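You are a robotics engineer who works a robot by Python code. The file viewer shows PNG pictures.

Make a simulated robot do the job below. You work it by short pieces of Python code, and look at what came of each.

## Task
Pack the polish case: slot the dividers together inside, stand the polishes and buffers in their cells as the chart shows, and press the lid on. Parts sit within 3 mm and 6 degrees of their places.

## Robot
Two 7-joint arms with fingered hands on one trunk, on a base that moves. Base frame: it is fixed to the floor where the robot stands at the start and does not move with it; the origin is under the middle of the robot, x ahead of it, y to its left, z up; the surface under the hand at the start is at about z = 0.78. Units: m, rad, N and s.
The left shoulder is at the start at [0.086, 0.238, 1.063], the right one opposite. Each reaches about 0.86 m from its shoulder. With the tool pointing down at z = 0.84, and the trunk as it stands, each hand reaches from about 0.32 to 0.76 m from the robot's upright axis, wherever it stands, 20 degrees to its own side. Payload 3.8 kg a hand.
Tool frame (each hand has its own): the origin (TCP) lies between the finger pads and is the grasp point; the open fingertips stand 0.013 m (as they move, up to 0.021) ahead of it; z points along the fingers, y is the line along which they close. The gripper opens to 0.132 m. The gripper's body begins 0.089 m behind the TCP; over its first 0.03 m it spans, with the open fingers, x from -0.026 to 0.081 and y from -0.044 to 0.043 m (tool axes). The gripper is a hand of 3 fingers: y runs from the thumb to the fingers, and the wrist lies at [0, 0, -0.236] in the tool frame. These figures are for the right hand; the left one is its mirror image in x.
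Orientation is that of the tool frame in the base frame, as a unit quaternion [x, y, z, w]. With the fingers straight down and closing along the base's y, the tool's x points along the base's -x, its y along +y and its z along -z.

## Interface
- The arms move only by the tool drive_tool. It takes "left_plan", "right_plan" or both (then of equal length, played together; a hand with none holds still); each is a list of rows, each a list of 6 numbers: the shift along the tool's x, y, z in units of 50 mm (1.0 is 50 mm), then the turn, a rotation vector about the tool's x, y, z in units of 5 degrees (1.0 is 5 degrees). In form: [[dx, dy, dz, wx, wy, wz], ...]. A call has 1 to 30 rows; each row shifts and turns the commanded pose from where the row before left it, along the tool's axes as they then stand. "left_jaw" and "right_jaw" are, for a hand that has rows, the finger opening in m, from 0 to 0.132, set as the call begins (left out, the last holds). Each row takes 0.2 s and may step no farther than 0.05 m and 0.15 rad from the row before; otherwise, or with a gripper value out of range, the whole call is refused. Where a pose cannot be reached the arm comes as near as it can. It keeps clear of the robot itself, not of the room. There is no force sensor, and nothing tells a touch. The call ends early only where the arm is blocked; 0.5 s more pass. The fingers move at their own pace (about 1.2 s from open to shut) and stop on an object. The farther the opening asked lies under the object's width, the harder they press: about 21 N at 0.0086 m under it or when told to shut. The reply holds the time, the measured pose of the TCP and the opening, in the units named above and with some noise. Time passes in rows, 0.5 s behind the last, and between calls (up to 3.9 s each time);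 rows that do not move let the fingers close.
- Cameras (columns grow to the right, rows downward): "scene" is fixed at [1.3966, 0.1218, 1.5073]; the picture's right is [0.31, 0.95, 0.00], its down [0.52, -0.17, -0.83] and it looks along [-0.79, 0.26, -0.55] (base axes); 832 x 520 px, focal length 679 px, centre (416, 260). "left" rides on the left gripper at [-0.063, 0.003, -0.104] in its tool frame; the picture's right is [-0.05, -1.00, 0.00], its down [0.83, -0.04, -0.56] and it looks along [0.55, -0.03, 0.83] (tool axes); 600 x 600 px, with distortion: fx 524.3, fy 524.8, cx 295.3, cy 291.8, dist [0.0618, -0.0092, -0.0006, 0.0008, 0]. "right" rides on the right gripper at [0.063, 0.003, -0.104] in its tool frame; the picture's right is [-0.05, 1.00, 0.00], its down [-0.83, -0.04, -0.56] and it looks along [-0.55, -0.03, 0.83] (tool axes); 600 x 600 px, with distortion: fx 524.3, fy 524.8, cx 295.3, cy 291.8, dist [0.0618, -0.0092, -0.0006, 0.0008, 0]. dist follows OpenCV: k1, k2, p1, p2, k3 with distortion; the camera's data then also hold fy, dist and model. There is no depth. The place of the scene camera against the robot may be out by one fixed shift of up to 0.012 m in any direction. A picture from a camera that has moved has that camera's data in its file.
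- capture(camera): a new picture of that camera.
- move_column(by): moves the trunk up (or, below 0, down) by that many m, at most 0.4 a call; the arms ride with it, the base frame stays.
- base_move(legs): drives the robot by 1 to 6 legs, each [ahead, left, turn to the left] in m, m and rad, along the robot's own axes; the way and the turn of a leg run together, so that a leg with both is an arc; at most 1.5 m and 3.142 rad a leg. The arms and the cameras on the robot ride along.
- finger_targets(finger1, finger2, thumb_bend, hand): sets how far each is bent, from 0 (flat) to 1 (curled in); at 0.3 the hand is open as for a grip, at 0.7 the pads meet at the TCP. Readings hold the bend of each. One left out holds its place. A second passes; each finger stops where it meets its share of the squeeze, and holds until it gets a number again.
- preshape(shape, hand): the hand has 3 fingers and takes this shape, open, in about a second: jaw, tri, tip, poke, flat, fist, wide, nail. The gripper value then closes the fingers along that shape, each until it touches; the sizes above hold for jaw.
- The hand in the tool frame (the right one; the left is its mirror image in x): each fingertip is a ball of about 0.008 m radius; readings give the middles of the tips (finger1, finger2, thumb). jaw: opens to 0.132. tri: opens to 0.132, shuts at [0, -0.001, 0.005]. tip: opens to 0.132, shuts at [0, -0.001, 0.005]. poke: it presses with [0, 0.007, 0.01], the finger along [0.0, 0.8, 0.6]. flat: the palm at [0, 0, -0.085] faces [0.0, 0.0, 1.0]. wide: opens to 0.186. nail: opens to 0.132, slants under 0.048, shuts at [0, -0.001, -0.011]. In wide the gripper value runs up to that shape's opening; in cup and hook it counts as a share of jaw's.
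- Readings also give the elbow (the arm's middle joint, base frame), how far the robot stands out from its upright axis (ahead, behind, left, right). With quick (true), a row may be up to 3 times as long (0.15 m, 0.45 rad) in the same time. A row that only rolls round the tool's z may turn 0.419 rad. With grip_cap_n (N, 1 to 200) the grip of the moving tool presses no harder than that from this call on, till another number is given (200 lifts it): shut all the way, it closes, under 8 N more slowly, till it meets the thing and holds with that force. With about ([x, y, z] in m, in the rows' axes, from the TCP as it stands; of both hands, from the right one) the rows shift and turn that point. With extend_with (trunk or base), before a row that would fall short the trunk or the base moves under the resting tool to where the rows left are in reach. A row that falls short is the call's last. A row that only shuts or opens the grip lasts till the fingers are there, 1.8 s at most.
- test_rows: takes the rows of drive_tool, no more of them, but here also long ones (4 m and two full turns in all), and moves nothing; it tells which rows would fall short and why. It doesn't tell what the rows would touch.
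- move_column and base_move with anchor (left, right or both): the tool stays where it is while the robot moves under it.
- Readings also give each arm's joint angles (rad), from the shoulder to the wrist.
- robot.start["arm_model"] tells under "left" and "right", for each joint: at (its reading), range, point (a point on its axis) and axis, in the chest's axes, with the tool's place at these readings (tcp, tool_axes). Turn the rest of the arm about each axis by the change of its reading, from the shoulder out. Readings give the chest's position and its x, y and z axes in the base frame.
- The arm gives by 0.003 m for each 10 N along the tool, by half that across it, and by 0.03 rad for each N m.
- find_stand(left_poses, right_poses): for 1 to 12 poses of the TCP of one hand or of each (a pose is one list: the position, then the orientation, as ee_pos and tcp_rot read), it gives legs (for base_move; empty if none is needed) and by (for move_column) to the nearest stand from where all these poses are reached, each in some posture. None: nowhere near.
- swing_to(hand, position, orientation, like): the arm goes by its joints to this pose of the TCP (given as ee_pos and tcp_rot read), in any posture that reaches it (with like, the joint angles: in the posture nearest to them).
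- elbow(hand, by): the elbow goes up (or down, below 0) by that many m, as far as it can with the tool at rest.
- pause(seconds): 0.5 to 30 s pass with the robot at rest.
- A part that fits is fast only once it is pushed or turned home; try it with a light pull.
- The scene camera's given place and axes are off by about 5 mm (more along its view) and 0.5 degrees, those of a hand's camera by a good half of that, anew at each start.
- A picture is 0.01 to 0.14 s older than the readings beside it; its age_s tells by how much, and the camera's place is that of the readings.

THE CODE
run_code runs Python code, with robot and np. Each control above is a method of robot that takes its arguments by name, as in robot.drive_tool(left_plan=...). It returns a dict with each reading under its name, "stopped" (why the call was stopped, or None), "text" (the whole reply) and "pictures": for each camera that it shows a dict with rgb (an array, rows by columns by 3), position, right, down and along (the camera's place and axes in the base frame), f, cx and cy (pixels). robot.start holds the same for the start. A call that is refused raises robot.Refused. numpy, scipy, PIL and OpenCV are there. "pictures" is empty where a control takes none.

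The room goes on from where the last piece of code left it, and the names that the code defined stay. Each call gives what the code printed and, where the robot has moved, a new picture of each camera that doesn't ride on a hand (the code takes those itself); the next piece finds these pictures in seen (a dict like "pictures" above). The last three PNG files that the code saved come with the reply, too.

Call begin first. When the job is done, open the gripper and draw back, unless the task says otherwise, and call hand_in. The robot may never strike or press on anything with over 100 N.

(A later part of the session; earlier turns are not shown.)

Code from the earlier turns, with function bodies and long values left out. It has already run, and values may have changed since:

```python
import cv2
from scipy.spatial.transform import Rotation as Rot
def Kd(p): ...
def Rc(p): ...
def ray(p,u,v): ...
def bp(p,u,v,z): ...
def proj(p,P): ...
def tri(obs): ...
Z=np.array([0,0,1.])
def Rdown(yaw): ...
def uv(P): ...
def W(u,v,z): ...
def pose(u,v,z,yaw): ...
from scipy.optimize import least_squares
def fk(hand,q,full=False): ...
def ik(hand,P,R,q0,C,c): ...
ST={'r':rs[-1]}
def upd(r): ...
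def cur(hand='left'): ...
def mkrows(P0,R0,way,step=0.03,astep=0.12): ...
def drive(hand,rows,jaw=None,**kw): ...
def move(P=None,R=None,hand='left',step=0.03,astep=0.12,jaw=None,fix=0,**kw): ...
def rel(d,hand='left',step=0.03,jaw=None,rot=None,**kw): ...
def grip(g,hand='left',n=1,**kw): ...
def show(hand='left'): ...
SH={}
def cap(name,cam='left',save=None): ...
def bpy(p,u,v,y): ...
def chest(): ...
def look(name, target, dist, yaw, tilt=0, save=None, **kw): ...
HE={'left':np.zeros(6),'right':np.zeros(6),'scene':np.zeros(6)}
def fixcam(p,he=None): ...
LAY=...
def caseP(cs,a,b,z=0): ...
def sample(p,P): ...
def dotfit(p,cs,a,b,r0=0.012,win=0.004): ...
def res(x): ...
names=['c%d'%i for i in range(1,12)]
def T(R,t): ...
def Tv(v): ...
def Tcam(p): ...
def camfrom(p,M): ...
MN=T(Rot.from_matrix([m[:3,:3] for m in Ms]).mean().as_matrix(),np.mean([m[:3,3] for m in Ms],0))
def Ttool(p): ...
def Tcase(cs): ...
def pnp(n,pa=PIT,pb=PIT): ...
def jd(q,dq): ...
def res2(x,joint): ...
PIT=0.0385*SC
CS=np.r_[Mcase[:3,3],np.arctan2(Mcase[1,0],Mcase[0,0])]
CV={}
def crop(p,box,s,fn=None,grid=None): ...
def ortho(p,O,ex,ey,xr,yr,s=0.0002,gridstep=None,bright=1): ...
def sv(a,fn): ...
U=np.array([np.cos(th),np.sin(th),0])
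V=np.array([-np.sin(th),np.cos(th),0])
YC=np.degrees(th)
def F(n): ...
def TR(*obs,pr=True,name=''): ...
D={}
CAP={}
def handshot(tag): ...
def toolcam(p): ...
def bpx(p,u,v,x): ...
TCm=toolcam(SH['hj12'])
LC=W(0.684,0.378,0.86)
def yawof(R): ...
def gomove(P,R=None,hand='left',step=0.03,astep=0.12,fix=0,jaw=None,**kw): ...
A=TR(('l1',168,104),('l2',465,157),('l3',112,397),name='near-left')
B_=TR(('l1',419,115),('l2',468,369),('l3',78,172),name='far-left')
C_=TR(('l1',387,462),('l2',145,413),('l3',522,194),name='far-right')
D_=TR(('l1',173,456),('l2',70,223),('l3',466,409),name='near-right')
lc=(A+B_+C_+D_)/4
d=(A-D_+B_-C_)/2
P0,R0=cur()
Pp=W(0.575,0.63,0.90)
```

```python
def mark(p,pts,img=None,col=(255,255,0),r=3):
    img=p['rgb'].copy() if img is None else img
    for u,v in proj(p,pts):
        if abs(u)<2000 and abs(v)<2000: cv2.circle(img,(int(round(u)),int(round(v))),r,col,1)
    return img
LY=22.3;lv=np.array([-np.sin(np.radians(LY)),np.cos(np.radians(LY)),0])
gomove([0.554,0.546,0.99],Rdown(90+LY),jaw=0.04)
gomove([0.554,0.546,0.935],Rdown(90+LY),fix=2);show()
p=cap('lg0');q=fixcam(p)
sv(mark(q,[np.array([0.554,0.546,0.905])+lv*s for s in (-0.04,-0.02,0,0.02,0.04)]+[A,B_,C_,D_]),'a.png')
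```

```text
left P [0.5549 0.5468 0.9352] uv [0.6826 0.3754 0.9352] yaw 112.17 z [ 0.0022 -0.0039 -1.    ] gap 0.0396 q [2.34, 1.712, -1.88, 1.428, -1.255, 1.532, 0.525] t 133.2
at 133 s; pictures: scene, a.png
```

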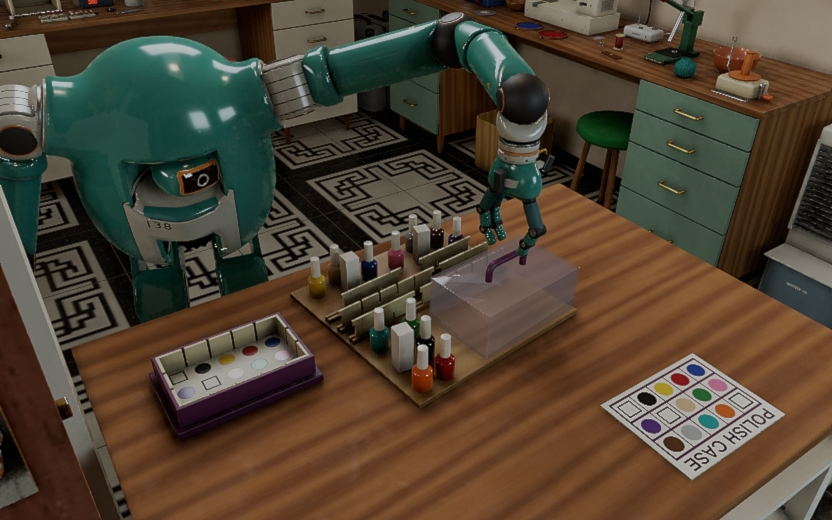

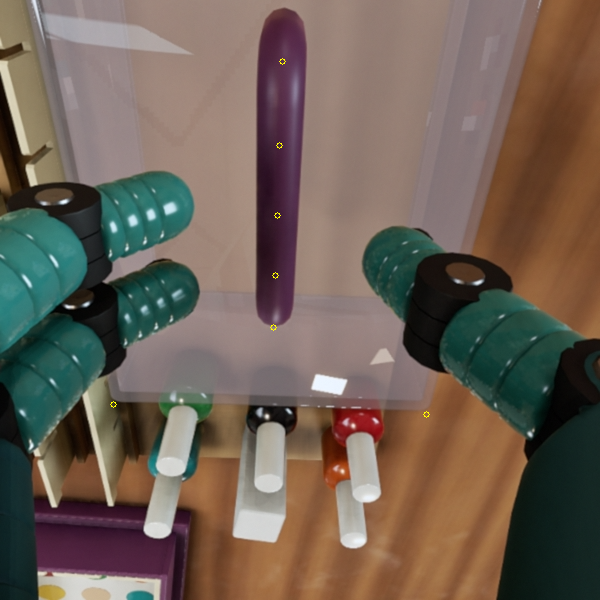

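```python
gomove([0.5535,0.5468,0.9065],Rdown(90+LY),step=0.01);show()
cap('lg1',save='a.png')
r=grip(0.0,n=3);show();print(r['left_fingertips'])
cap('lg2',save='b.png')
rel([0,0,0.02],step=0.005);show();print(ST['r']['left_fingertips'])
cap('lg3',save='c.png')
```

```text
left P [0.5536 0.5462 0.905 ] uv [0.6812 0.3752 0.905 ] yaw 112.18 z [ 0.0011 -0.0056 -1.    ] gap 0.0396 q [2.281, 1.717, -1.892, 1.463, -1.257, 1.456, 0.534] t 134.2
left P [0.5524 0.5477 0.9059] uv [0.6805 0.3769 0.9059] yaw 112.18 z [ 0.0011 -0.0056 -1.    ] gap 0.0096 q [2.283, 1.717, -1.89, 1.463, -1.257, 1.457, 0.534] t 136.9
[[-0.0116, 0.0104, 0.005], [0.0117, 0.0102, 0.0052], [0.0001, -0.0126, 0.0028]]
left P [0.5525 0.546  0.9266] uv [0.6801 0.3753 0.9266] yaw 112.27 z [-0.0033  0.0022 -1.    ] gap 0.0096 q [2.309, 1.717, -1.864, 1.449, -1.264, 1.517, 0.538] t 138.8
[[-0.0116, 0.0104, 0.005], [0.0117, 0.0102, 0.0052], [0.0001, -0.0126, 0.0028]]
at 139 s; pictures: scene, a.png, b.png, c.png
```

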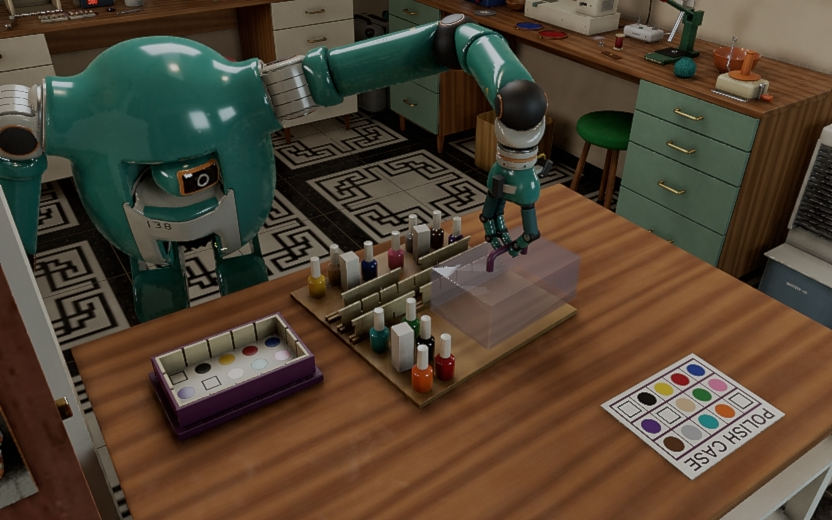

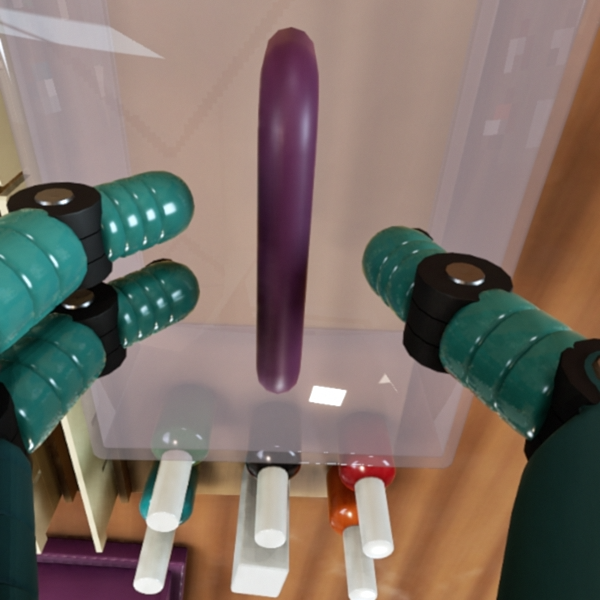

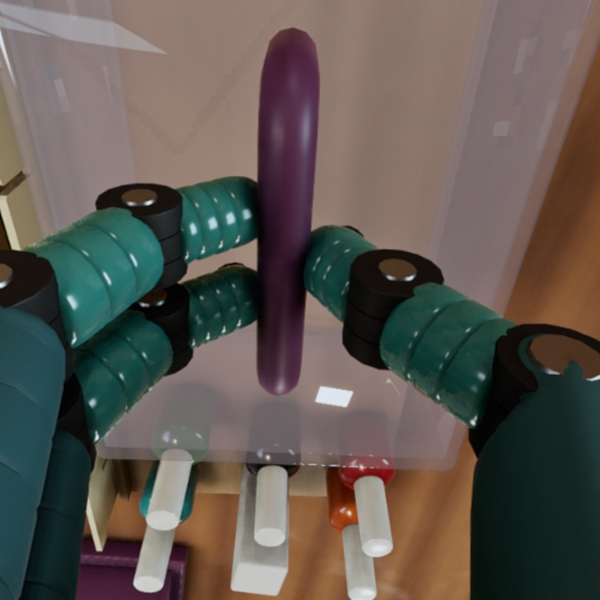

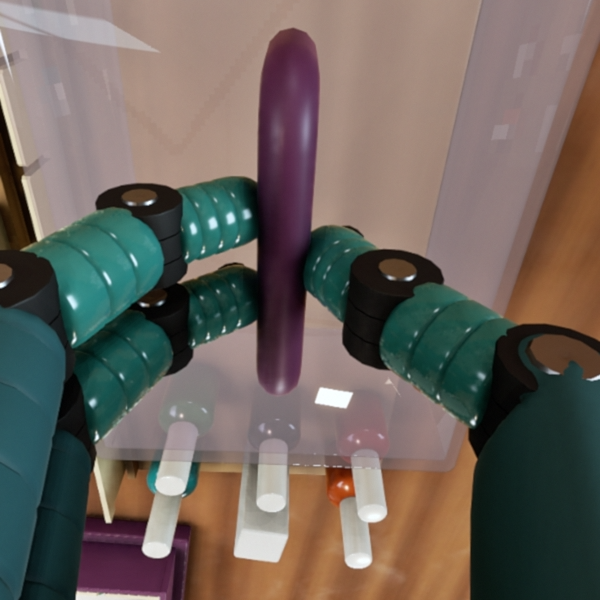

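```python
CMD={'T':T(Rdown(90+LY).as_matrix(),np.array([0.5529,0.5466,0.9258]))}
LOG=[]
def cmd(): return CMD['T'][:3,3].copy(),Rot.from_matrix(CMD['T'][:3,:3])
def send(rows,jaw=None,**kw):
    r=None
    for i in range(0,len(rows),30):
        ch=rows[i:i+30];a={'left_plan':ch}
        if jaw is not None and i==0: a['left_jaw']=float(jaw)
        r=upd(robot.drive_tool(**a,**kw))
        if r.get('stopped'):
            P,R=cur();CMD['T']=T(R.as_matrix(),P);LOG.clear()
            raise RuntimeError('stopped: '+r['stopped'])
        for w in ch:
            CMD['T']=CMD['T']@T(Rot.from_rotvec(np.radians(np.array(w[3:])*5)).as_matrix(),np.array(w[:3])*0.05)
    P,R=cur();Pc,Rc_=cmd()
    LOG.append((Pc,Rc_,P,R))
    if np.linalg.norm(P-Pc)>0.005 or (R*Rc_.inv()).magnitude()>0.03: print('OFF',P-Pc,(R*Rc_.inv()).as_rotvec(),r['text'][-300:])
    return r
def go(*way,step=0.03,astep=0.12,jaw=None,test=True,**kw):
    P0,R0=cmd();w2=[];Pp,Rp=P0,R0
    for w in way:
        if isinstance(w,tuple): P,R=w
        else: P,R=w,Rp
        P=np.array(P,float)
        if not isinstance(R,Rot): R=Rdown(R)
        y0,y1=yawof(Rp),yawof(R)
        if abs(y1-y0)>150: w2.append(((Pp+P)/2,Rdown((y0+y1)/2)))
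        w2.append((P,R));Pp,Rp=P,R
    rows=mkrows(P0,R0,w2,step,astep)
    for i in range(0,len(rows),30):
        ch=rows[i:i+30]
        if test:
            t=robot.test_rows(left_plan=ch)['text']
            if not t.startswith('every row'):
                print('TEST:',t); raise RuntimeError('not in reach')
        r=send(ch,jaw if i==0 else None,**kw)
    return r
def by(d,step=0.01,**kw):
    return go(cmd()[0]+np.array(d,float),step=step,test=False,**kw)
def jaw(g,n=1,**kw): return send([[0.]*6]*n,g,**kw)
def st():
    r=ST['r'];P,R=cur();Pc,Rc_=cmd()
    print('cmd',Pc,'yaw %.2f'%yawof(Rc_),'read-cmd mm',np.round((P-Pc)*1000,1),'mrad',np.round((R*Rc_.inv()).as_rotvec()*1000,0),'gap',r['left_finger_gap'],'q',r['left_joint angles'],'t',r['t'])
def shot(name,save=None):
    p=cap(name,'left',save);p['cmd']=CMD['T'].copy();return p
def G(n):  # camera from the commanded pose
    p=SH[n];return camfrom(p,p['cmd']@MN@Tv(HE['left']))
by([0,0,0.04]);st()
P0=cmd()[0];Pp=W(0.60,0.615,P0[2])
go(P0+lv*0.12,Pp,step=0.02);st()
by([0,0,-0.05]);st()
shot('lp0','a.png')
```

```text
cmd [0.5529 0.5466 0.9658] yaw 112.30 read-cmd mm [-0.9 -2.8 -0.5] mrad [ 2.  3. -2.] gap 0.0096 q [2.363, 1.712, -1.81, 1.408, -1.271, 1.63, 0.534] t 140.0
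cmd [0.4102 0.7549 0.9658] yaw 112.30 read-cmd mm [-2.  -1.6  1.8] mrad [ 1.  4. -2.] gap 0.0095 q [2.231, 2.012, -1.731, 1.063, -1.379, 1.719, -0.106] t 143.1
cmd [0.4102 0.7549 0.9158] yaw 112.30 read-cmd mm [-0.5  0.2  0.1] mrad [ 2.  6. -2.] gap 0.0095 q [2.142, 2.026, -1.827, 1.129, -1.286, 1.552, -0.096] t 144.4
at 144 s; pictures: scene, a.png
```

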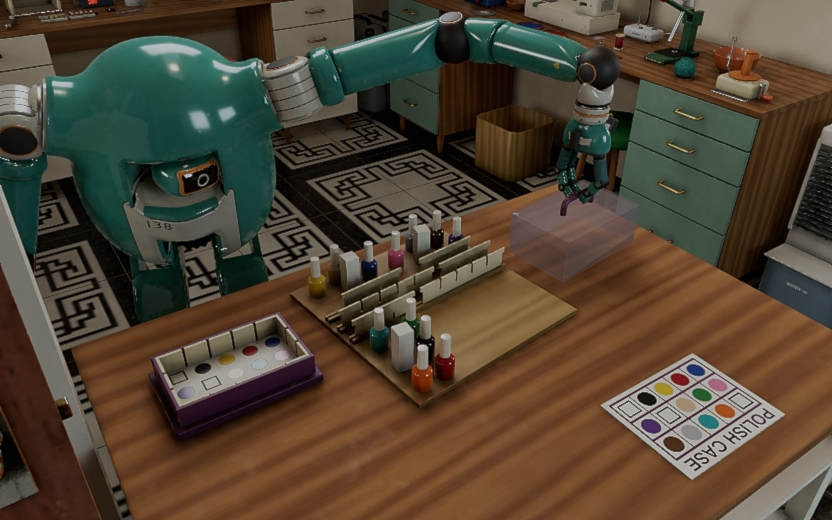

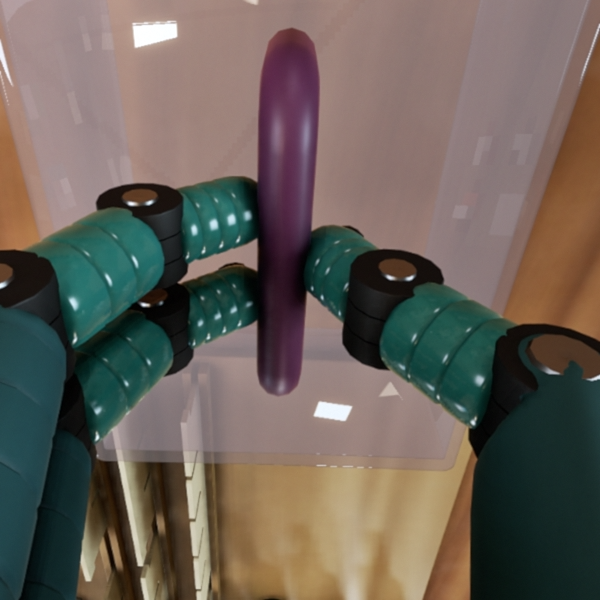

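```python
def gray(p): return cv2.cvtColor(p['rgb'],cv2.COLOR_RGB2GRAY).astype(np.float32)
def shift(p0,p1,box):
    a=gray(p0)[box[1]:box[3],box[0]:box[2]];m=12
    x0,y0=max(0,box[0]-m),max(0,box[1]-m)
    b=gray(p1)[y0:box[3]+m,x0:box[2]+m]
    c=cv2.matchTemplate(b,a,cv2.TM_CCOEFF_NORMED);j,i=np.unravel_index(c.argmax(),c.shape)
    def sub(l,m_,r): 
        d=l-2*m_+r;return 0 if d==0 else 0.5*(l-r)/d
    dx=sub(*c[j,i-1:i+2]) if 0<i<c.shape[1]-1 else 0;dy=sub(*c[j-1:j+2,i]) if 0<j<c.shape[0]-1 else 0
    return np.round([x0+i+dx-box[0],y0+j+dy-box[1],c.max()],2)
by([0,0,-0.012],step=0.005)
for k in range(5):
    p=shot('lp%d'%(k+1));st()
    s1=shift(SH['lp0'],p,(250,15,325,70));s2=shift(SH['lp0'],p,(250,365,305,405));print(s1,s2)
    if max(abs(s1[:2]).max(),abs(s2[:2]).max())>0.8 or k==4: break
    by([0,0,-0.002])
sv(p['rgb'],'a.png')
```

```text
cmd [0.4102 0.7549 0.9038] yaw 112.30 read-cmd mm [-0.6 -0.9  0.7] mrad [ 2.  3. -1.] gap 0.0095 q [2.119, 2.026, -1.85, 1.141, -1.264, 1.511, -0.094] t 145.2
[ 0.95 -0.15  1.  ] [-0.06 -0.14  0.99]
at 145 s; pictures: scene, a.png
```

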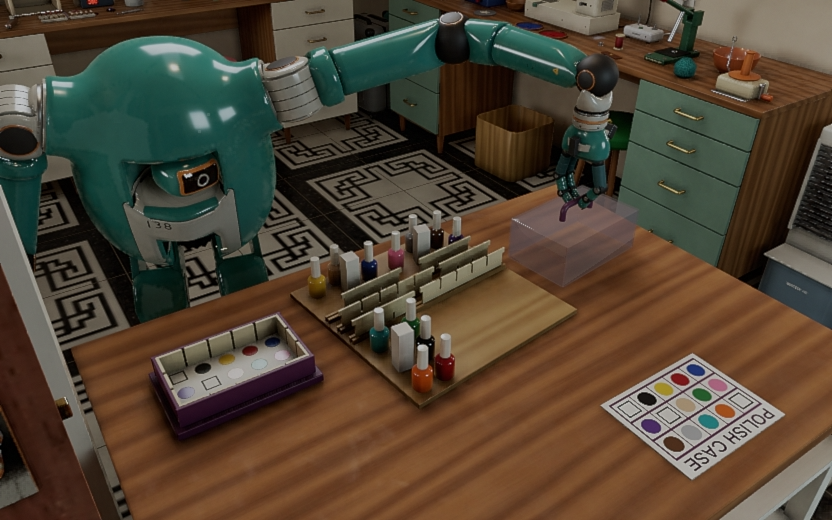

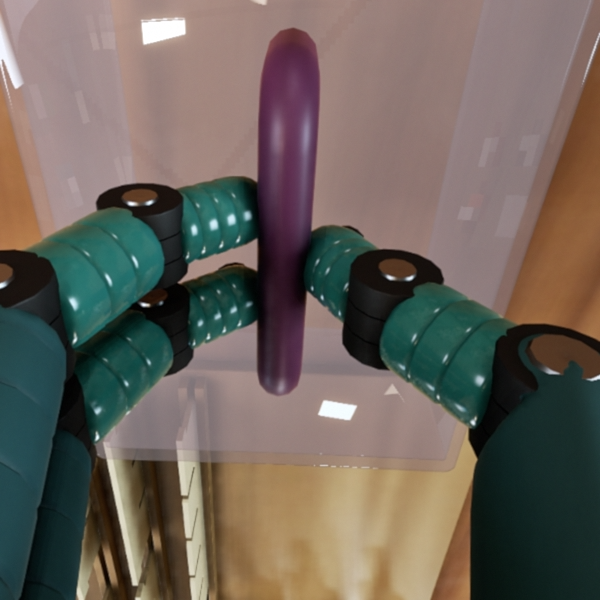

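```python
prev=SH['lp1']
for k in range(4):
    by([0,0,-0.002]);p=shot('lp%d'%(k+2));st()
    b=shift(prev,p,(105,480,215,580));print('bg',b,shift(SH['lp0'],p,(250,15,325,70)),shift(SH['lp0'],p,(250,365,305,405)))
    prev=p
    if k==0: b0=b
    elif abs(b[1])<0.5*abs(b0[1]): break
sv(p['rgb'],'a.png')
```

```text
cmd [0.4102 0.7549 0.9018] yaw 112.30 read-cmd mm [-1.1 -0.4  0.4] mrad [ 2.  3. -1.] gap 0.0095 q [2.117, 2.025, -1.854, 1.141, -1.26, 1.504, -0.096] t 145.7
bg [-1.1   3.81  1.  ] [ 0.82 -0.13  1.  ] [-0.06 -0.11  0.99]
cmd [0.4102 0.7549 0.8998] yaw 112.30 read-cmd mm [-0.7 -1.1  0.7] mrad [ 2.  3. -2.] gap 0.0095 q [2.114, 2.026, -1.859, 1.143, -1.257, 1.499, -0.098] t 146.2
bg [0.94 4.18 1.  ] [ 0.78 -0.17  1.  ] [-0.13 -0.19  0.99]
cmd [0.4102 0.7549 0.8978] yaw 112.30 read-cmd mm [-0.5  0.6  0.6] mrad [ 2.  6. -1.] gap 0.0095 q [2.108, 2.025, -1.862, 1.145, -1.253, 1.492, -0.098] t 146.9
bg [-0.85  3.61  1.  ] [0.91 0.01 1.  ] [-0.14 -0.    0.99]
cmd [0.4102 0.7549 0.8958] yaw 112.30 read-cmd mm [-1.3 -0.   1.7] mrad [ 2.  3. -1.] gap 0.0097 q [2.105, 2.025, -1.866, 1.145, -1.25, 1.485, -0.099] t 147.4
bg [-1.11  4.08  0.99] [ 2.15 -0.93  1.  ] [-0.78 -0.83  0.98]
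at 147 s; pictures: scene, a.png
```

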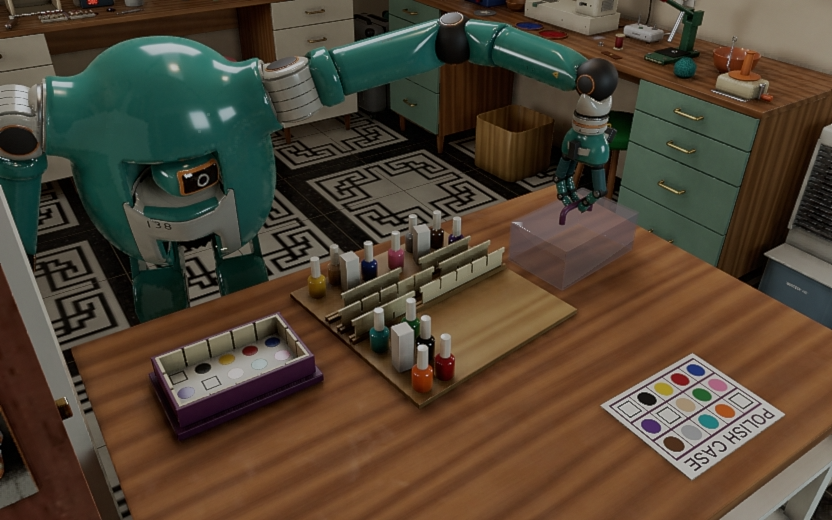

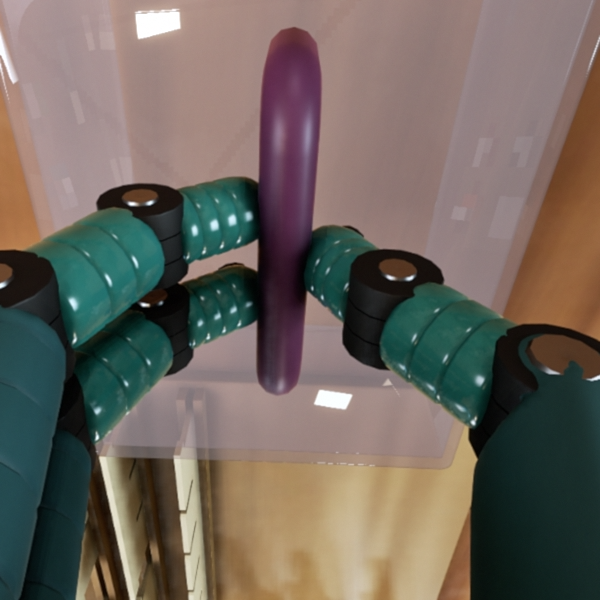

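```python
jaw(0.04,n=3);by([0,0,0.05],step=0.02)
shot('lp_done','a.png')
DOTR=0.01228
def casepnp(p,cam0,cells=None,minq=0.9,verbose=False):
    # returns the camera pose in the case frame
    M=np.linalg.inv(Tcase(CS))@Tcam(cam0);z4=np.zeros(4)
    for it in range(2):
        c_=camfrom(p,M);Pm=[];px=[]
        for (i,j),nm in LAY.items():
            if nm=='buf' or (cells and (i,j) not in cells):continue
            a,b=(i-1)*PIT,(2-j)*PIT
            o=dotfit(c_,z4,a,b,DOTR,0.004 if it==0 else 0.002)
            if o and o[3]>minq and abs(o[2]-DOTR)<0.0006: Pm.append([a,b,0]);px.append(proj(c_,[o[0],o[1],0])[0])
        Pm=np.array(Pm);px=np.array(px)
        if len(Pm)<2: return None,0,0
        M0=np.linalg.inv(Tcase(CS))@Tcam(cam0)
        oo=least_squares(lambda h:np.r_[(proj(camfrom(p,M0@Tv(h)),Pm)-px).ravel()/0.08,h[:3]/0.003,h[3:]/0.006],np.zeros(6),x_scale=0.001)
        M=M0@Tv(oo.x)
    return M,len(Pm),np.std(oo.fun[:-6])*0.08
def truetool(n,**kw):
    M,k,e=casepnp(SH[n],G(n),**kw)
    return Tcase(CS)@M@np.linalg.inv(MN@Tv(HE['left'])),k,e
def report(n):
    Tt,k,e=truetool(n);Tc=SH[n]['cmd'];Tr=Ttool(SH[n])
    f=lambda A_:(np.round((Tt[:3,3]-A_[:3,3])*1000,2),np.round(Rot.from_matrix(Tt[:3,:3]@A_[:3,:3].T).as_rotvec()*1000,1))
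    print(n,k,round(e,2),'true-cmd',*f(Tc),'true-read',*f(Tr))
go((W(0.58,0.3,0.96),YC+90),(np.r_[CS[:2],0.92]+0.04*V,YC+90),jaw=0.132)
for k,d in enumerate([(0,0,0),(0.001,0,0),(0.001,0,0),(-0.001,0,0),(0,0.001,0),(0,-0.001,0),(0,0,-0.02),(0,0,-0.01),(0,0,0.01),(0.02,0,0),(-0.02,0,0),(0,0,0)]):
    by(d);shot('m%d'%k);report('m%d'%k)
```

```text
m0 10 0.03 true-cmd [ 1.09 -0.51 -0.2 ] [-0.7 -0.3  4.9] true-read [-0.13 -0.18  1.09] [ 0.4  0.2 -1. ]
m1 10 0.02 true-cmd [ 0.98 -0.53 -0.15] [-1.1 -0.   4.3] true-read [ 0.21 -1.46 -0.86] [-0.9 -1.3 -0.5]
m2 10 0.03 true-cmd [ 0.83 -0.91 -0.22] [-1.1 -0.2  4. ] true-read [ 0.56 -0.33  0.16] [ 0.7 -1.   1.8]
m3 10 0.03 true-cmd [ 0.92 -0.6  -0.46] [-0.8  0.4  4.7] true-read [ 0.71 -1.11  0.09] [-0.5  0.2  1. ]
m4 10 0.03 true-cmd [ 1.21 -0.75 -0.07] [-0.9 -0.7  4.5] true-read [ 0.91 -1.07 -0.14] [-0.5  0.3 -0.2]
m5 10 0.04 true-cmd [ 0.89 -0.42 -0.36] [-0.5 -0.1  4.8] true-read [-0.95 -0.99 -0.21] [-0.5  1.  -0.5]
m6 10 0.03 true-cmd [ 1.03 -0.6  -0.66] [-0.4 -0.6  4.3] true-read [-0.26 -0.37 -0.51] [-0.  -0.4  1.6]
m7 10 0.03 true-cmd [ 0.67 -0.32 -0.43] [ 0.  -0.3  3.7] true-read [-1.08 -0.8  -0.28] [-1.2 -0.8 -1.2]
m8 10 0.03 true-cmd [ 0.67 -0.39 -0.5 ] [-0.3 -1.   4.9] true-read [-0.36 -0.77 -0.2 ] [-0.6 -1.5  0.3]
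m9 10 0.02 true-cmd [ 0.69 -0.12 -0.31] [-0.3  1.3  4.3] true-read [ 0.54 -0.81 -0.54] [ 0.4 -0.4 -1. ]
m10 10 0.03 true-cmd [ 0.64 -0.14  0.15] [-0.5 -2.4  4.5] true-read [ 0.67 -0.29  0.57] [ 1.4 -0.7 -0. ]
m11 10 0.03 true-cmd [1.01 0.01 0.11] [-1.2 -1.1  4.7] true-read [ 0.72 -0.22  0.54] [ 1.  -0.3 -0.2]
at 161 s; pictures: scene, a.png
```

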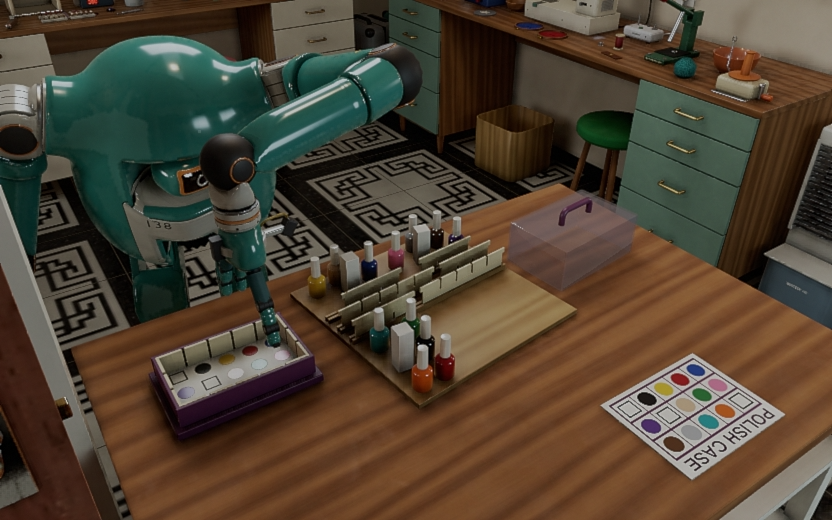

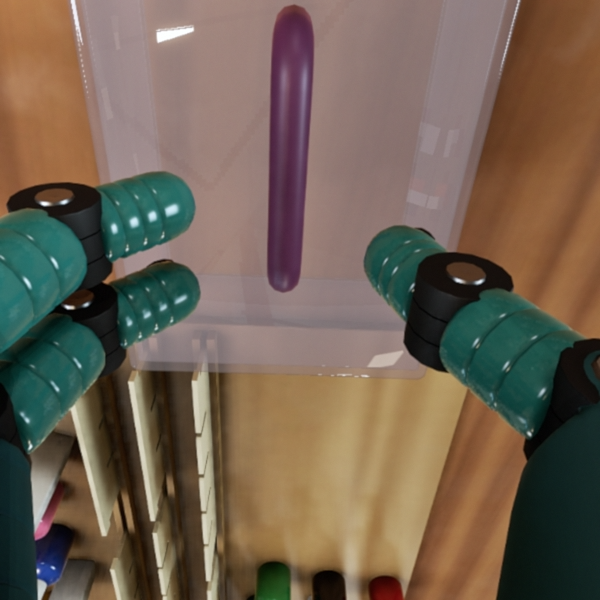

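```python
def look(name,target,dist,yaw,tilt=0,save=None,via=(),**kw):
    R=Rdown(yaw)*Rot.from_euler('y',tilt,degrees=True)
    ax=np.array([0.55,-0.03,0.83]);ax/=np.linalg.norm(ax)
    P=np.array(target)-R.apply(np.array([-0.063,0.003,-0.104])+ax*dist)
    assert P[2]>kw.pop('zmin',0.895),P
    go(*via,(P,R),**kw);upd(robot.pause(seconds=0.5));st()
    return shot(name,save)
mL2=(D['L2'][0]+D['L2'][1])/2-[0,0,0.02]
look('d1',mL2,0.235,22.3,0,'a.png',via=[(W(0.6,0.1,0.95),YC+90)])
look('d2',mL2,0.24,22.3,-25,'b.png')
look('d3',mL2,0.28,22.3,15,'c.png')
```

```text
cmd [0.521  0.5398 0.9078] yaw 22.30 read-cmd mm [-0.5 -0.5  1.3] mrad [-0.  2. -1.] gap 0.1318 q [2.054, 1.826, -1.593, 1.62, -1.307, 1.508, -0.962] t 165.8
cmd [0.4799 0.5231 0.9324] yaw 22.30 read-cmd mm [-0.5 -0.7  0.9] mrad [-1.  0. -2.] gap 0.1318 q [2.168, 2.192, -1.623, 2.201, -1.656, 1.257, -0.67] t 167.6
cmd [0.5715 0.562  0.9172] yaw 22.30 read-cmd mm [ 0.2 -0.1  0.1] mrad [2. 5. 6.] gap 0.1318 q [2.051, 1.435, -1.649, 0.895, -1.19, 1.812, -1.285] t 169.7
at 170 s; pictures: scene, a.png, b.png, c.png
```

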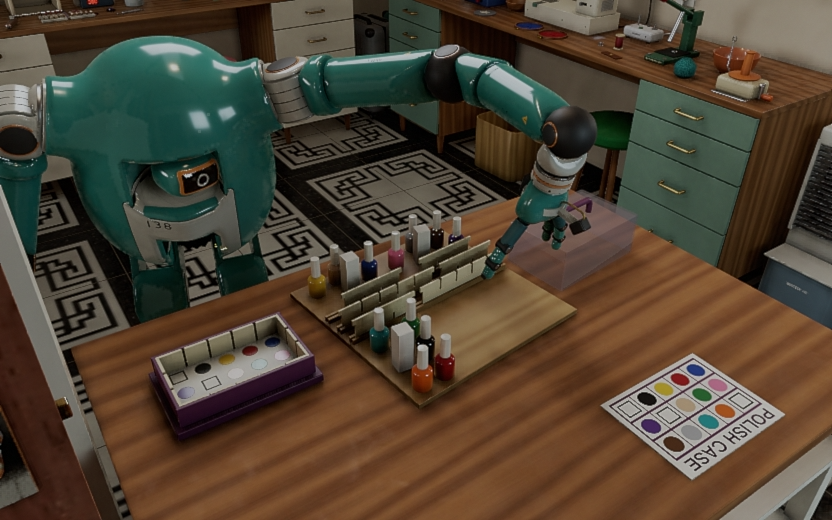

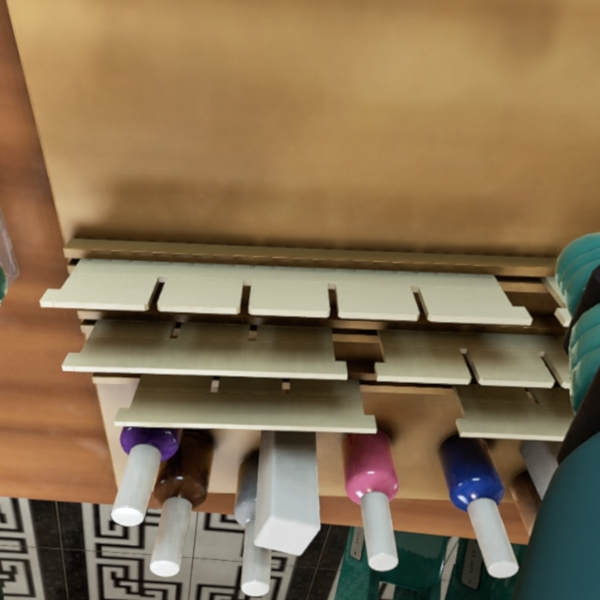

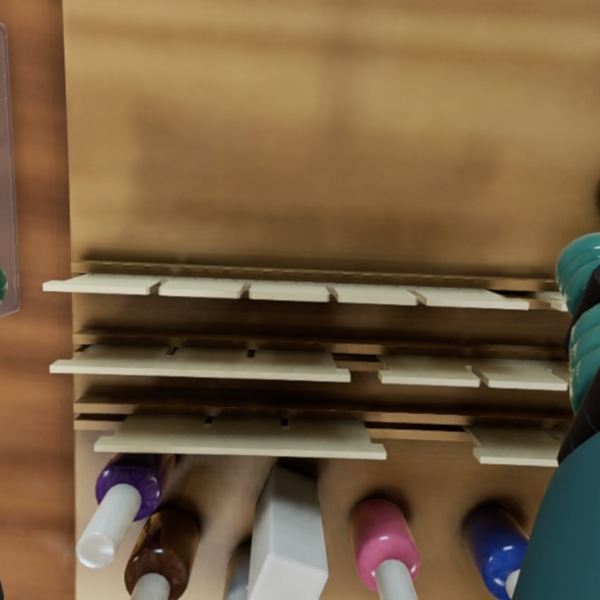

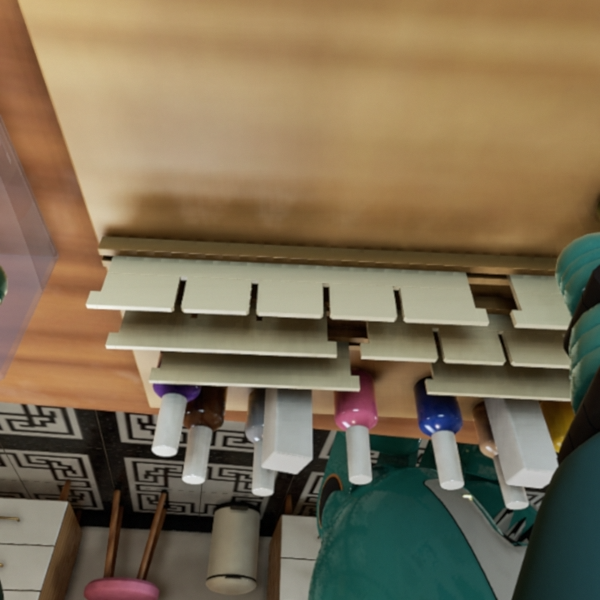

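```python
def TG(*obs,name=''):
    Xp,e=tri([(G(n),u,v) for n,u,v in obs]);print(name,Xp,'uv',uv(Xp),'err',np.round([np.linalg.norm(x) for x in e],1));return Xp
a=TG(('d1',39.5,303),('d2',43,288),('d3',86,306),name='L2 left');b=TG(('d1',532,322.5),('d2',529.5,306),('d3',489,324),name='L2 right')
d=a-b;print(np.linalg.norm(d),np.degrees(np.arctan2(-d[0],d[1])))
TY=22.3;tv=np.array([-np.sin(np.radians(TY)),np.cos(np.radians(TY)),0]);tu=np.array([tv[1],-tv[0],0])
mid=(a+b)/2
o1=ortho(G('d3'),mid+0.0015*tu,tv,-Z,(-0.11,0.11),(-0.006,0.056),0.00015,0.01)
o2=ortho(G('d1'),mid+0.0015*tu,tv,-Z,(-0.11,0.11),(-0.006,0.056),0.00015,0.01)
sv(np.vstack([o1,o2]),'a.png')
o3=ortho(CV['c2'],[0,0,0.034],[0,1,0],[1,0,0],(-0.11,0.11),(-0.072,0.072),0.00015,0.01);sv(o3,'b.png')
```

```text
L2 left [0.4197 0.6057 0.8321] uv [0.5686 0.4688 0.8321] err [0.4 0.2 0.2]
L2 right [0.4997 0.4142 0.834 ] uv [0.5935 0.2628 0.834 ] err [0.6 0.9 0.4]
0.20744292087096683 22.66554649780894
at 170 s; pictures: a.png, b.png
```

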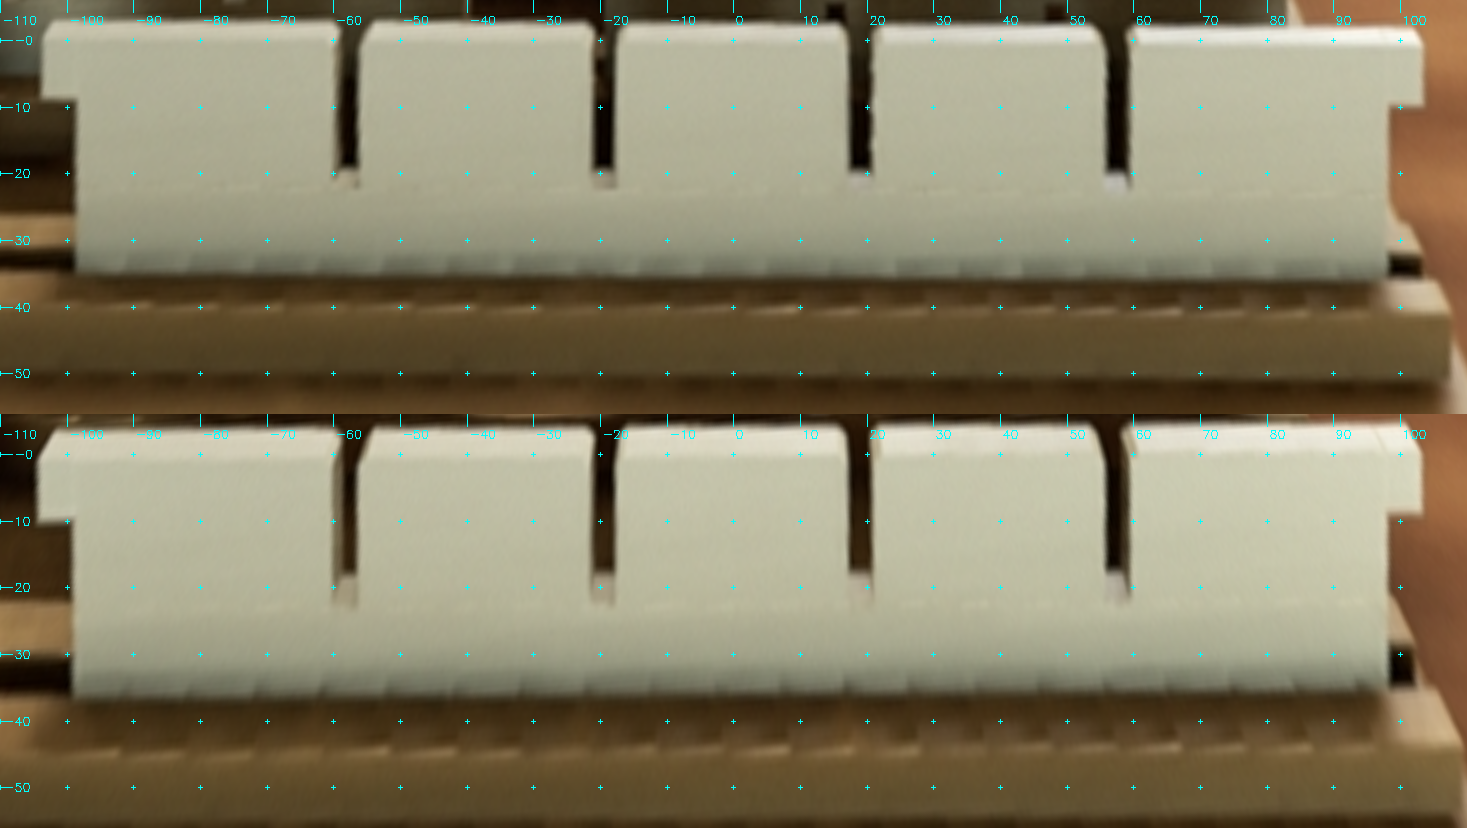

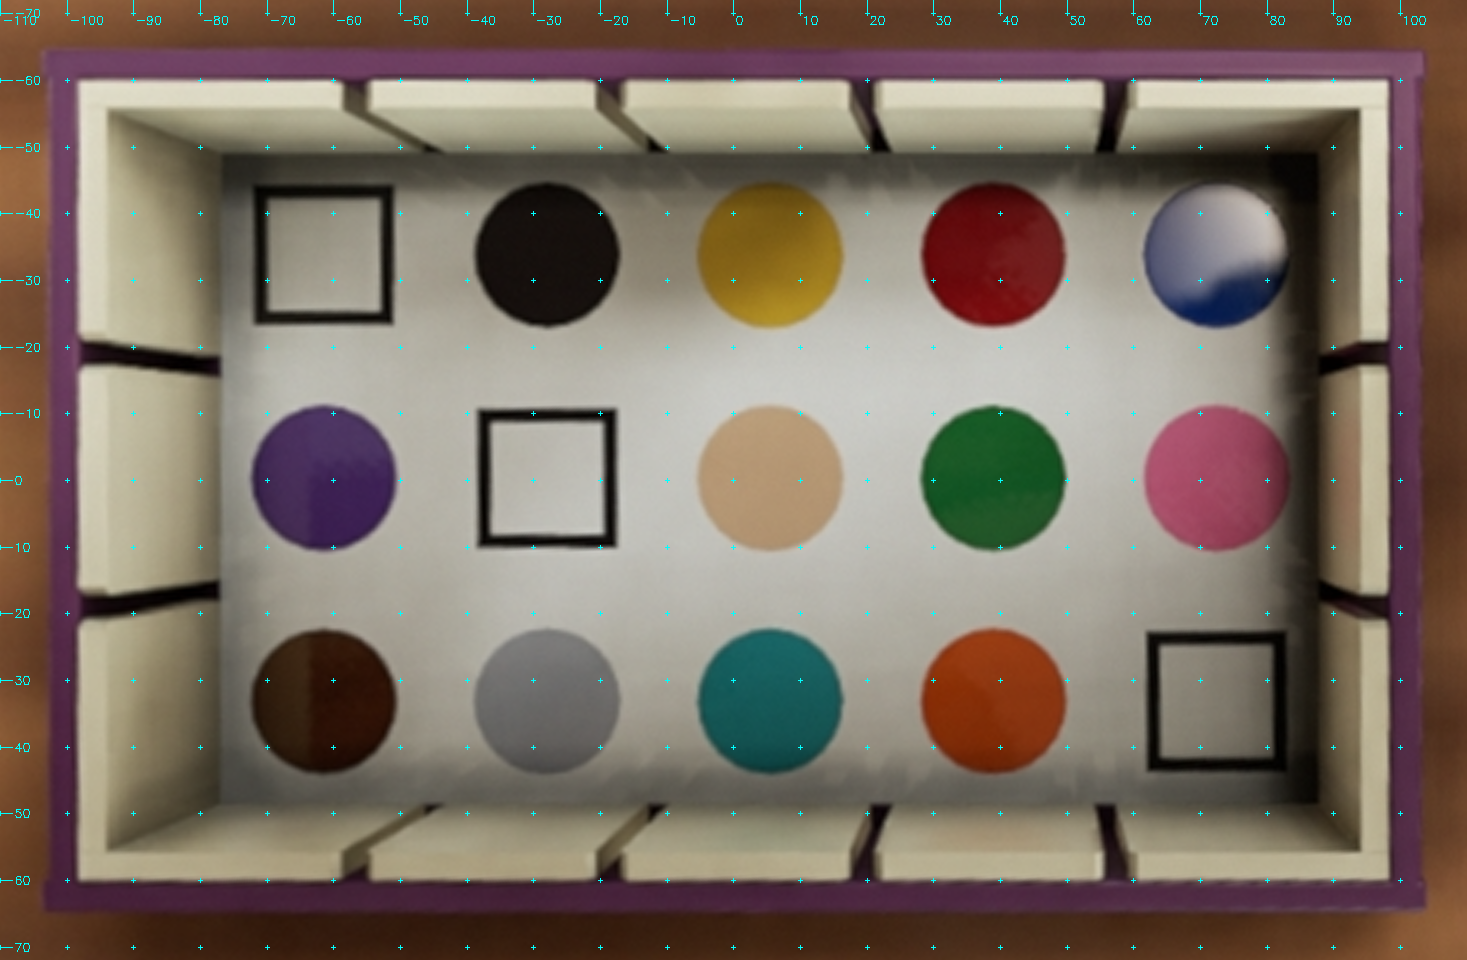

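```python
CCn=CS[:3].copy()
views=[(105,0,0.27,0,0),(105,0,0.27,0.06,0),(105,0,0.27,-0.06,0),(105,0,0.27,0,0.04),(105,0,0.27,0,-0.05),(105,0,0.20,0,0),(105,0,0.36,0,0),(105,-25,0.24,0,0),
(150,0,0.25,0,0),(190,0,0.25,0,0),(190,-20,0.25,0,0),(60,0,0.25,0,0),(15,0,0.25,0,0),(15,-25,0.25,0,0),(15,0,0.25,0,0.04),(15,0,0.25,0,-0.04),(-30,0,0.25,0,0),(-70,0,0.25,0,0)]
KN=[]
go((W(0.62,0.3,0.96),60),(W(0.6,0.1,0.95),YC+90))
import io,contextlib
for k,(y,t,dist,du,dv) in enumerate(views):
    with contextlib.redirect_stdout(io.StringIO()):
        look('k%d'%k,CCn+du*U+dv*V,dist,y,t,zmin=0.855)
    report('k%d'%k);KN.append('k%d'%k)
```

```text
k0 10 0.04 true-cmd [ 1.47 -1.09  1.08] [4.4 2.9 2.3] true-read [0.09 0.65 1.04] [0.1 0.1 0.5]
k1 10 0.04 true-cmd [ 1.3  -0.17  0.97] [4.9 2.8 2.4] true-read [-0.68 -0.99  1.02] [-2.8  0.8 -0.3]
k2 10 0.04 true-cmd [ 1.59 -0.53  1.29] [4.3 3.4 2. ] true-read [-1.49 -1.19 -0.09] [-0.7 -0.4 -0.6]
k3 10 0.05 true-cmd [1.51 0.18 0.6 ] [4.6 3.4 2.4] true-read [ 0.94 -0.78 -1.12] [-1.3 -0.1 -0.7]
k4 10 0.04 true-cmd [ 1.83 -0.75 -0.36] [4.2 2.7 2.4] true-read [-0.03 -1.28  0.03] [-0.4 -0.2 -0.7]
k5 10 0.04 true-cmd [ 0.97 -1.07  0.28] [4.9 3.5 2.2] true-read [ 0.28  0.64 -0.5 ] [0.9 0.8 1.6]
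k6 10 0.04 true-cmd [ 1.06 -0.63  1.64] [4.6 2.9 2.7] true-read [-0.76 -1.39 -0.43] [0.3 1.5 1. ]
k7 12 0.08 true-cmd [1.45 0.15 0.12] [ 4.1  4.4 -2.1] true-read [ 0.09 -1.23 -0.71] [ 2.9 -1.1 -0.2]
k8 8 0.02 true-cmd [ 1.53 -0.92  1.01] [-0.8  2.4  3.7] true-read [-0.28 -0.31  0.38] [0.3 0.3 1.5]
k9 8 0.02 true-cmd [ 1.72 -0.5  -0.23] [4.6 5.4 2.1] true-read [-1.22 -0.16 -0.33] [ 0.6 -0.6 -0.9]
k10 11 0.02 true-cmd [ 1.59 -1.37  0.16] [3.3 2.3 1.7] true-read [ 0.2  -0.8   0.03] [ 0.4  2.  -0.2]
k11 8 0.04 true-cmd [ 0.58 -0.5   0.48] [0.4 5.3 3.6] true-read [ 0.73 -0.35  0.01] [-0.  -1.   1.1]
k12 4 0.04 true-cmd [ 0.79 -0.37 -0.06] [3.5 4.9 4.8] true-read [-0.16  0.    0.19] [ 3.1 -0.9  1.1]
k13 10 0.08 true-cmd [ 1.79 -0.54  0.88] [-2.  -0.6  5.1] true-read [ 0.46  0.51 -0.15] [ 3.2 -0.5  1.7]
k14 6 0.04 true-cmd [ 0.75  0.04 -0.22] [0.8 4.7 1.3] true-read [-0.48 -0.39  0.19] [-0.2 -0.3  1.5]
k15 4 0.03 true-cmd [ 1.16  0.17 -0.91] [1.1 4.6 1.4] true-read [-0.69 -1.29 -0.54] [ 1.2  2.6 -0.8]
k16 7 0.07 true-cmd [1.9  0.34 0.09] [-7.1  5.3  2.1] true-read [-0.59  0.88 -0.16] [-4.4  1.4  3.3]
k17 9 0.04 true-cmd [0.63 0.35 0.04] [ 0.2  5.4 -0.9] true-read [-0.42  0.44  0.81] [ 0.4  0.1 -0.1]
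at 208 s; pictures: scene
```

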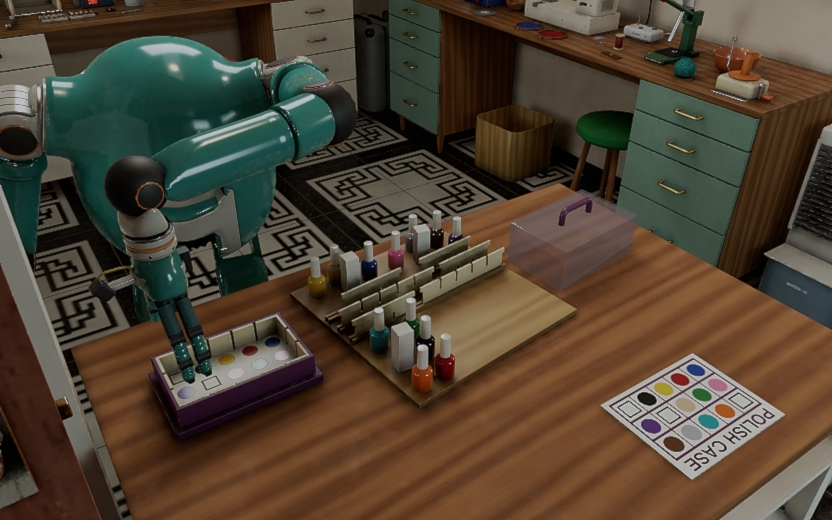

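```python
PNK={n:casepnp(SH[n],G(n))[0] for n in KN+['m0','m7','m9']}
for n in names: PNK[n]=Tcam(CV[n])
def res3(x):
    out=[]
    for n,Mc in PNK.items():
        Mc=Mc.copy();Mc[:3,3]*=1+x[12]
        Tt=Tcase(CS)@Tv(x[6:12])@Mc@np.linalg.inv(MN@Tv(x[:6]))
        Tr=Ttool(SH[n])
        out.append(np.r_[(Tt[:3,3]-Tr[:3,3])/0.0006,Rot.from_matrix(Tt[:3,:3]@Tr[:3,:3].T).as_rotvec()/0.0015])
        if 'cmd' in SH[n] and n[0]=='k':
            out.append((Tt[:3,3]-SH[n]['cmd'][:3,3]-x[13:16])/0.0005)
    return np.concatenate(out)
oo=least_squares(res3,np.r_[HE['left'],np.zeros(10)],x_scale=0.001,loss='soft_l1')
J=oo.jac;cov=np.linalg.inv(J.T@J)
print(oo.x*1000,np.sqrt(np.diag(cov))*1000,np.std(oo.fun),PIT*(1+oo.x[12]))
X3=oo.x
def lin(a): return (a/255.)**2.2
def edge(p,P0,P1,n,half=0.002,N=30,mode=None):
    # mean sub-pixel offset (along n) of the edge between P0 and P1
    t=np.linspace(0,1,N)[:,None,None];s=np.arange(-half,half+1e-9,half/60)[None,:,None]
    P=np.array(P0)*(1-t)+np.array(P1)*t+s*np.array(n,float)
    S=sample(p,P).mean(0);S=lin(S) if mode!='gamma' else S
    a,b=S[:10].mean(0),S[-10:].mean(0);w=(S-a)@(b-a)/((b-a)@(b-a))
    ss=s.ravel();k=np.where((w[:-1]<0.5)&(w[1:]>=0.5))[0]
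    if len(k)==0: return np.nan
    k=k[len(k)//2];return ss[k]+(0.5-w[k])/(w[k+1]-w[k])*(ss[1]-ss[0])
for zt in (0.0335,0.034,0.0345):
  for n in ('c1','c2','c6','c7','c9','c11'):
    p=CV[n]
    e=[edge(p,[-.012,s*0.0982,zt],[.012,s*0.0982,zt],[0,s,0]) for s in (1,-1)]+[edge(p,[s*0.06,-.012,zt],[s*0.06,.012,zt],[s,0,0]) for s in (1,-1)]
    print(zt,n,np.round(np.array(e)*1000+[98.2,98.2,60,60],2))
```

```text
[ 3.1845  0.1487 -0.425   0.0785  2.8588  2.4846  0.0929  0.0841 -1.3147 -0.5614  0.1606 -0.0581 -3.361   1.4718 -0.0891  0.3642] [0.2132 0.2942 0.891  0.3785 0.7213 1.3833 0.1591 0.1564 0.5989 0.3621 0.365  1.5112 2.8906 0.2032 0.208  0.2208] 0.9318082356167184 0.03813817220319401
0.0335 c1 [97.96 99.01 60.   59.99]
0.0335 c2 [98.19 98.48 59.93 59.96]
0.0335 c6 [  nan 98.65 60.   60.02]
0.0335 c7 [98.15 98.63 59.94 59.93]
0.0335 c9 [98.21 98.42 59.77 60.05]
0.0335 c11 [98.61 98.2  59.9  59.96]
0.034 c1 [98.1  98.4  59.84 59.84]
0.034 c2 [98.08 98.18 59.8  59.84]
0.034 c6 [  nan 98.28 59.83 59.85]
0.034 c7 [98.22 98.21 59.83 59.83]
0.034 c9 [98.02 98.2  59.73 59.83]
0.034 c11 [98.2  98.16 59.78 59.82]
0.0345 c1 [98.23 97.75 59.68 59.69]
0.0345 c2 [97.96 97.88 59.67 59.72]
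0.0345 c6 [  nan 97.91 59.66 59.68]
0.0345 c7 [98.29 97.78 59.71 59.73]
0.0345 c9 [97.83 97.98 59.69 59.62]
0.0345 c11 [97.8  98.13 59.66 59.67]
at 208 s; pictures: none, as the robot has not moved
```

```python
sfix=0.038/PIT-1
oo=least_squares(lambda y:res3(np.r_[y[:12],sfix,y[12:]]),np.r_[X3[:12],X3[13:]],x_scale=0.001,loss='soft_l1');print(oo.x*1000,np.std(oo.fun))
HE['left']=oo.x[:6].copy();Mcase=Tcase(CS)@Tv(oo.x[6:12]);CS=np.r_[Mcase[:3,3],np.arctan2(Mcase[1,0],Mcase[0,0])];print(CS,np.degrees(CS[3]))
DOTR*=1+sfix;PIT=0.038
for n in CV: CV[n]['position']=CV[n]['position']*(1+sfix)
CAMT=MN@Tv(HE['left']);print(CAMT)
th=CS[3];U=np.array([np.cos(th),np.sin(th),0]);V=np.array([-np.sin(th),np.cos(th),0]);YC=np.degrees(th)
for n in ('d1','d3'):
    p=G(n);O=mid+0.0015*tu
    def E(s,z0,z1,sg,half=0.0015): return s+sg*edge(p,O+tv*s-Z*z0,O+tv*s-Z*z1,tv*sg,half)
    ends=[E(-0.0988,.012,.02,-1),E(0.0982,.012,.02,1)]
    ears=[E(-0.104,.002,.007,-1),E(0.1032,.002,.007,1)]
    sl=[(E(c_-0.0018,.005,.015,1,.0012),E(c_+0.0018,.005,.015,-1,.0012)) for c_ in (-0.0578,-0.0194,0.019,0.0574)]
    print(n,np.array(ends)*1000,np.array(ears)*1000,np.array(sl).ravel()*1000)
    pit=(sl[3][0]-sl[2][0]+sl[1][1]-sl[0][1])/2
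    k=0.038/pit;print(pit*1000,'body',(ends[1]-ends[0])*k*1000,'ears',(ears[1]-ears[0])*k*1000)
```

```text
[ 3.1754  0.1532  0.4653  0.0779  2.8752  2.4487  0.1039  0.0802 -1.2646 -0.5628  0.1625 -0.0177  1.4797 -0.104   0.3897] 0.9367292244851096
[0.5785 0.0962 0.7963 0.2753] 15.771770906558686
[[-0.0519  0.8308  0.5542 -0.0623]
 [-0.9986 -0.0415 -0.0313  0.    ]
 [-0.003  -0.5551  0.8318 -0.1038]
 [ 0.      0.      0.      1.    ]]
d1 [-97.8874  97.1906] [-103.062   102.2499] [-59.502  -55.587  -21.1426 -17.249   17.0022  20.8858  55.132   59.0659]
38.233886086766624 body 193.88471422527098 ears 204.05597631767648
d3 [-97.6927  97.3647] [-102.8747  102.4792] [-59.2044 -55.432  -20.9956 -17.2609  16.9979  20.9567  55.2341  59.1673]
38.20365215735348 body 194.0176234642366 ears 204.2592090197819
at 208 s; pictures: none, as the robot has not moved
```

```python
def DM(k): return (D[k][0]+D[k][1])/2
m=DM('L2');print(m,mid)
go((W(0.6,-0.05,0.95),0),(W(0.6,0.2,0.95),90+TY),(np.r_[m[:2],0.93],90+TY),jaw=0.016)
go((np.r_[m[:2],0.862],90+TY),step=0.02);upd(robot.pause(seconds=0.5));st()
p=shot('L2h');q=G('L2h')
pts=[np.r_[m[:2],0.8345]+tv*s for s in (-0.102,-0.057,-0.019,0.019,0.057)]
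sv(cv2.resize(mark(q,pts,r=2),None,fx=2,fy=2,interpolation=cv2.INTER_CUBIC),'a.png')
```

```text
[0.4607 0.5107 0.836 ] [0.4597 0.5099 0.8331]
cmd [0.4607 0.5107 0.862 ] yaw 112.30 read-cmd mm [-0.4 -1.4  1.3] mrad [-1.  6. -2.] gap 0.0166 q [2.149, 1.972, -1.796, 1.937, -1.37, 1.372, 0.756] t 217.5
at 218 s; pictures: scene, a.png
```

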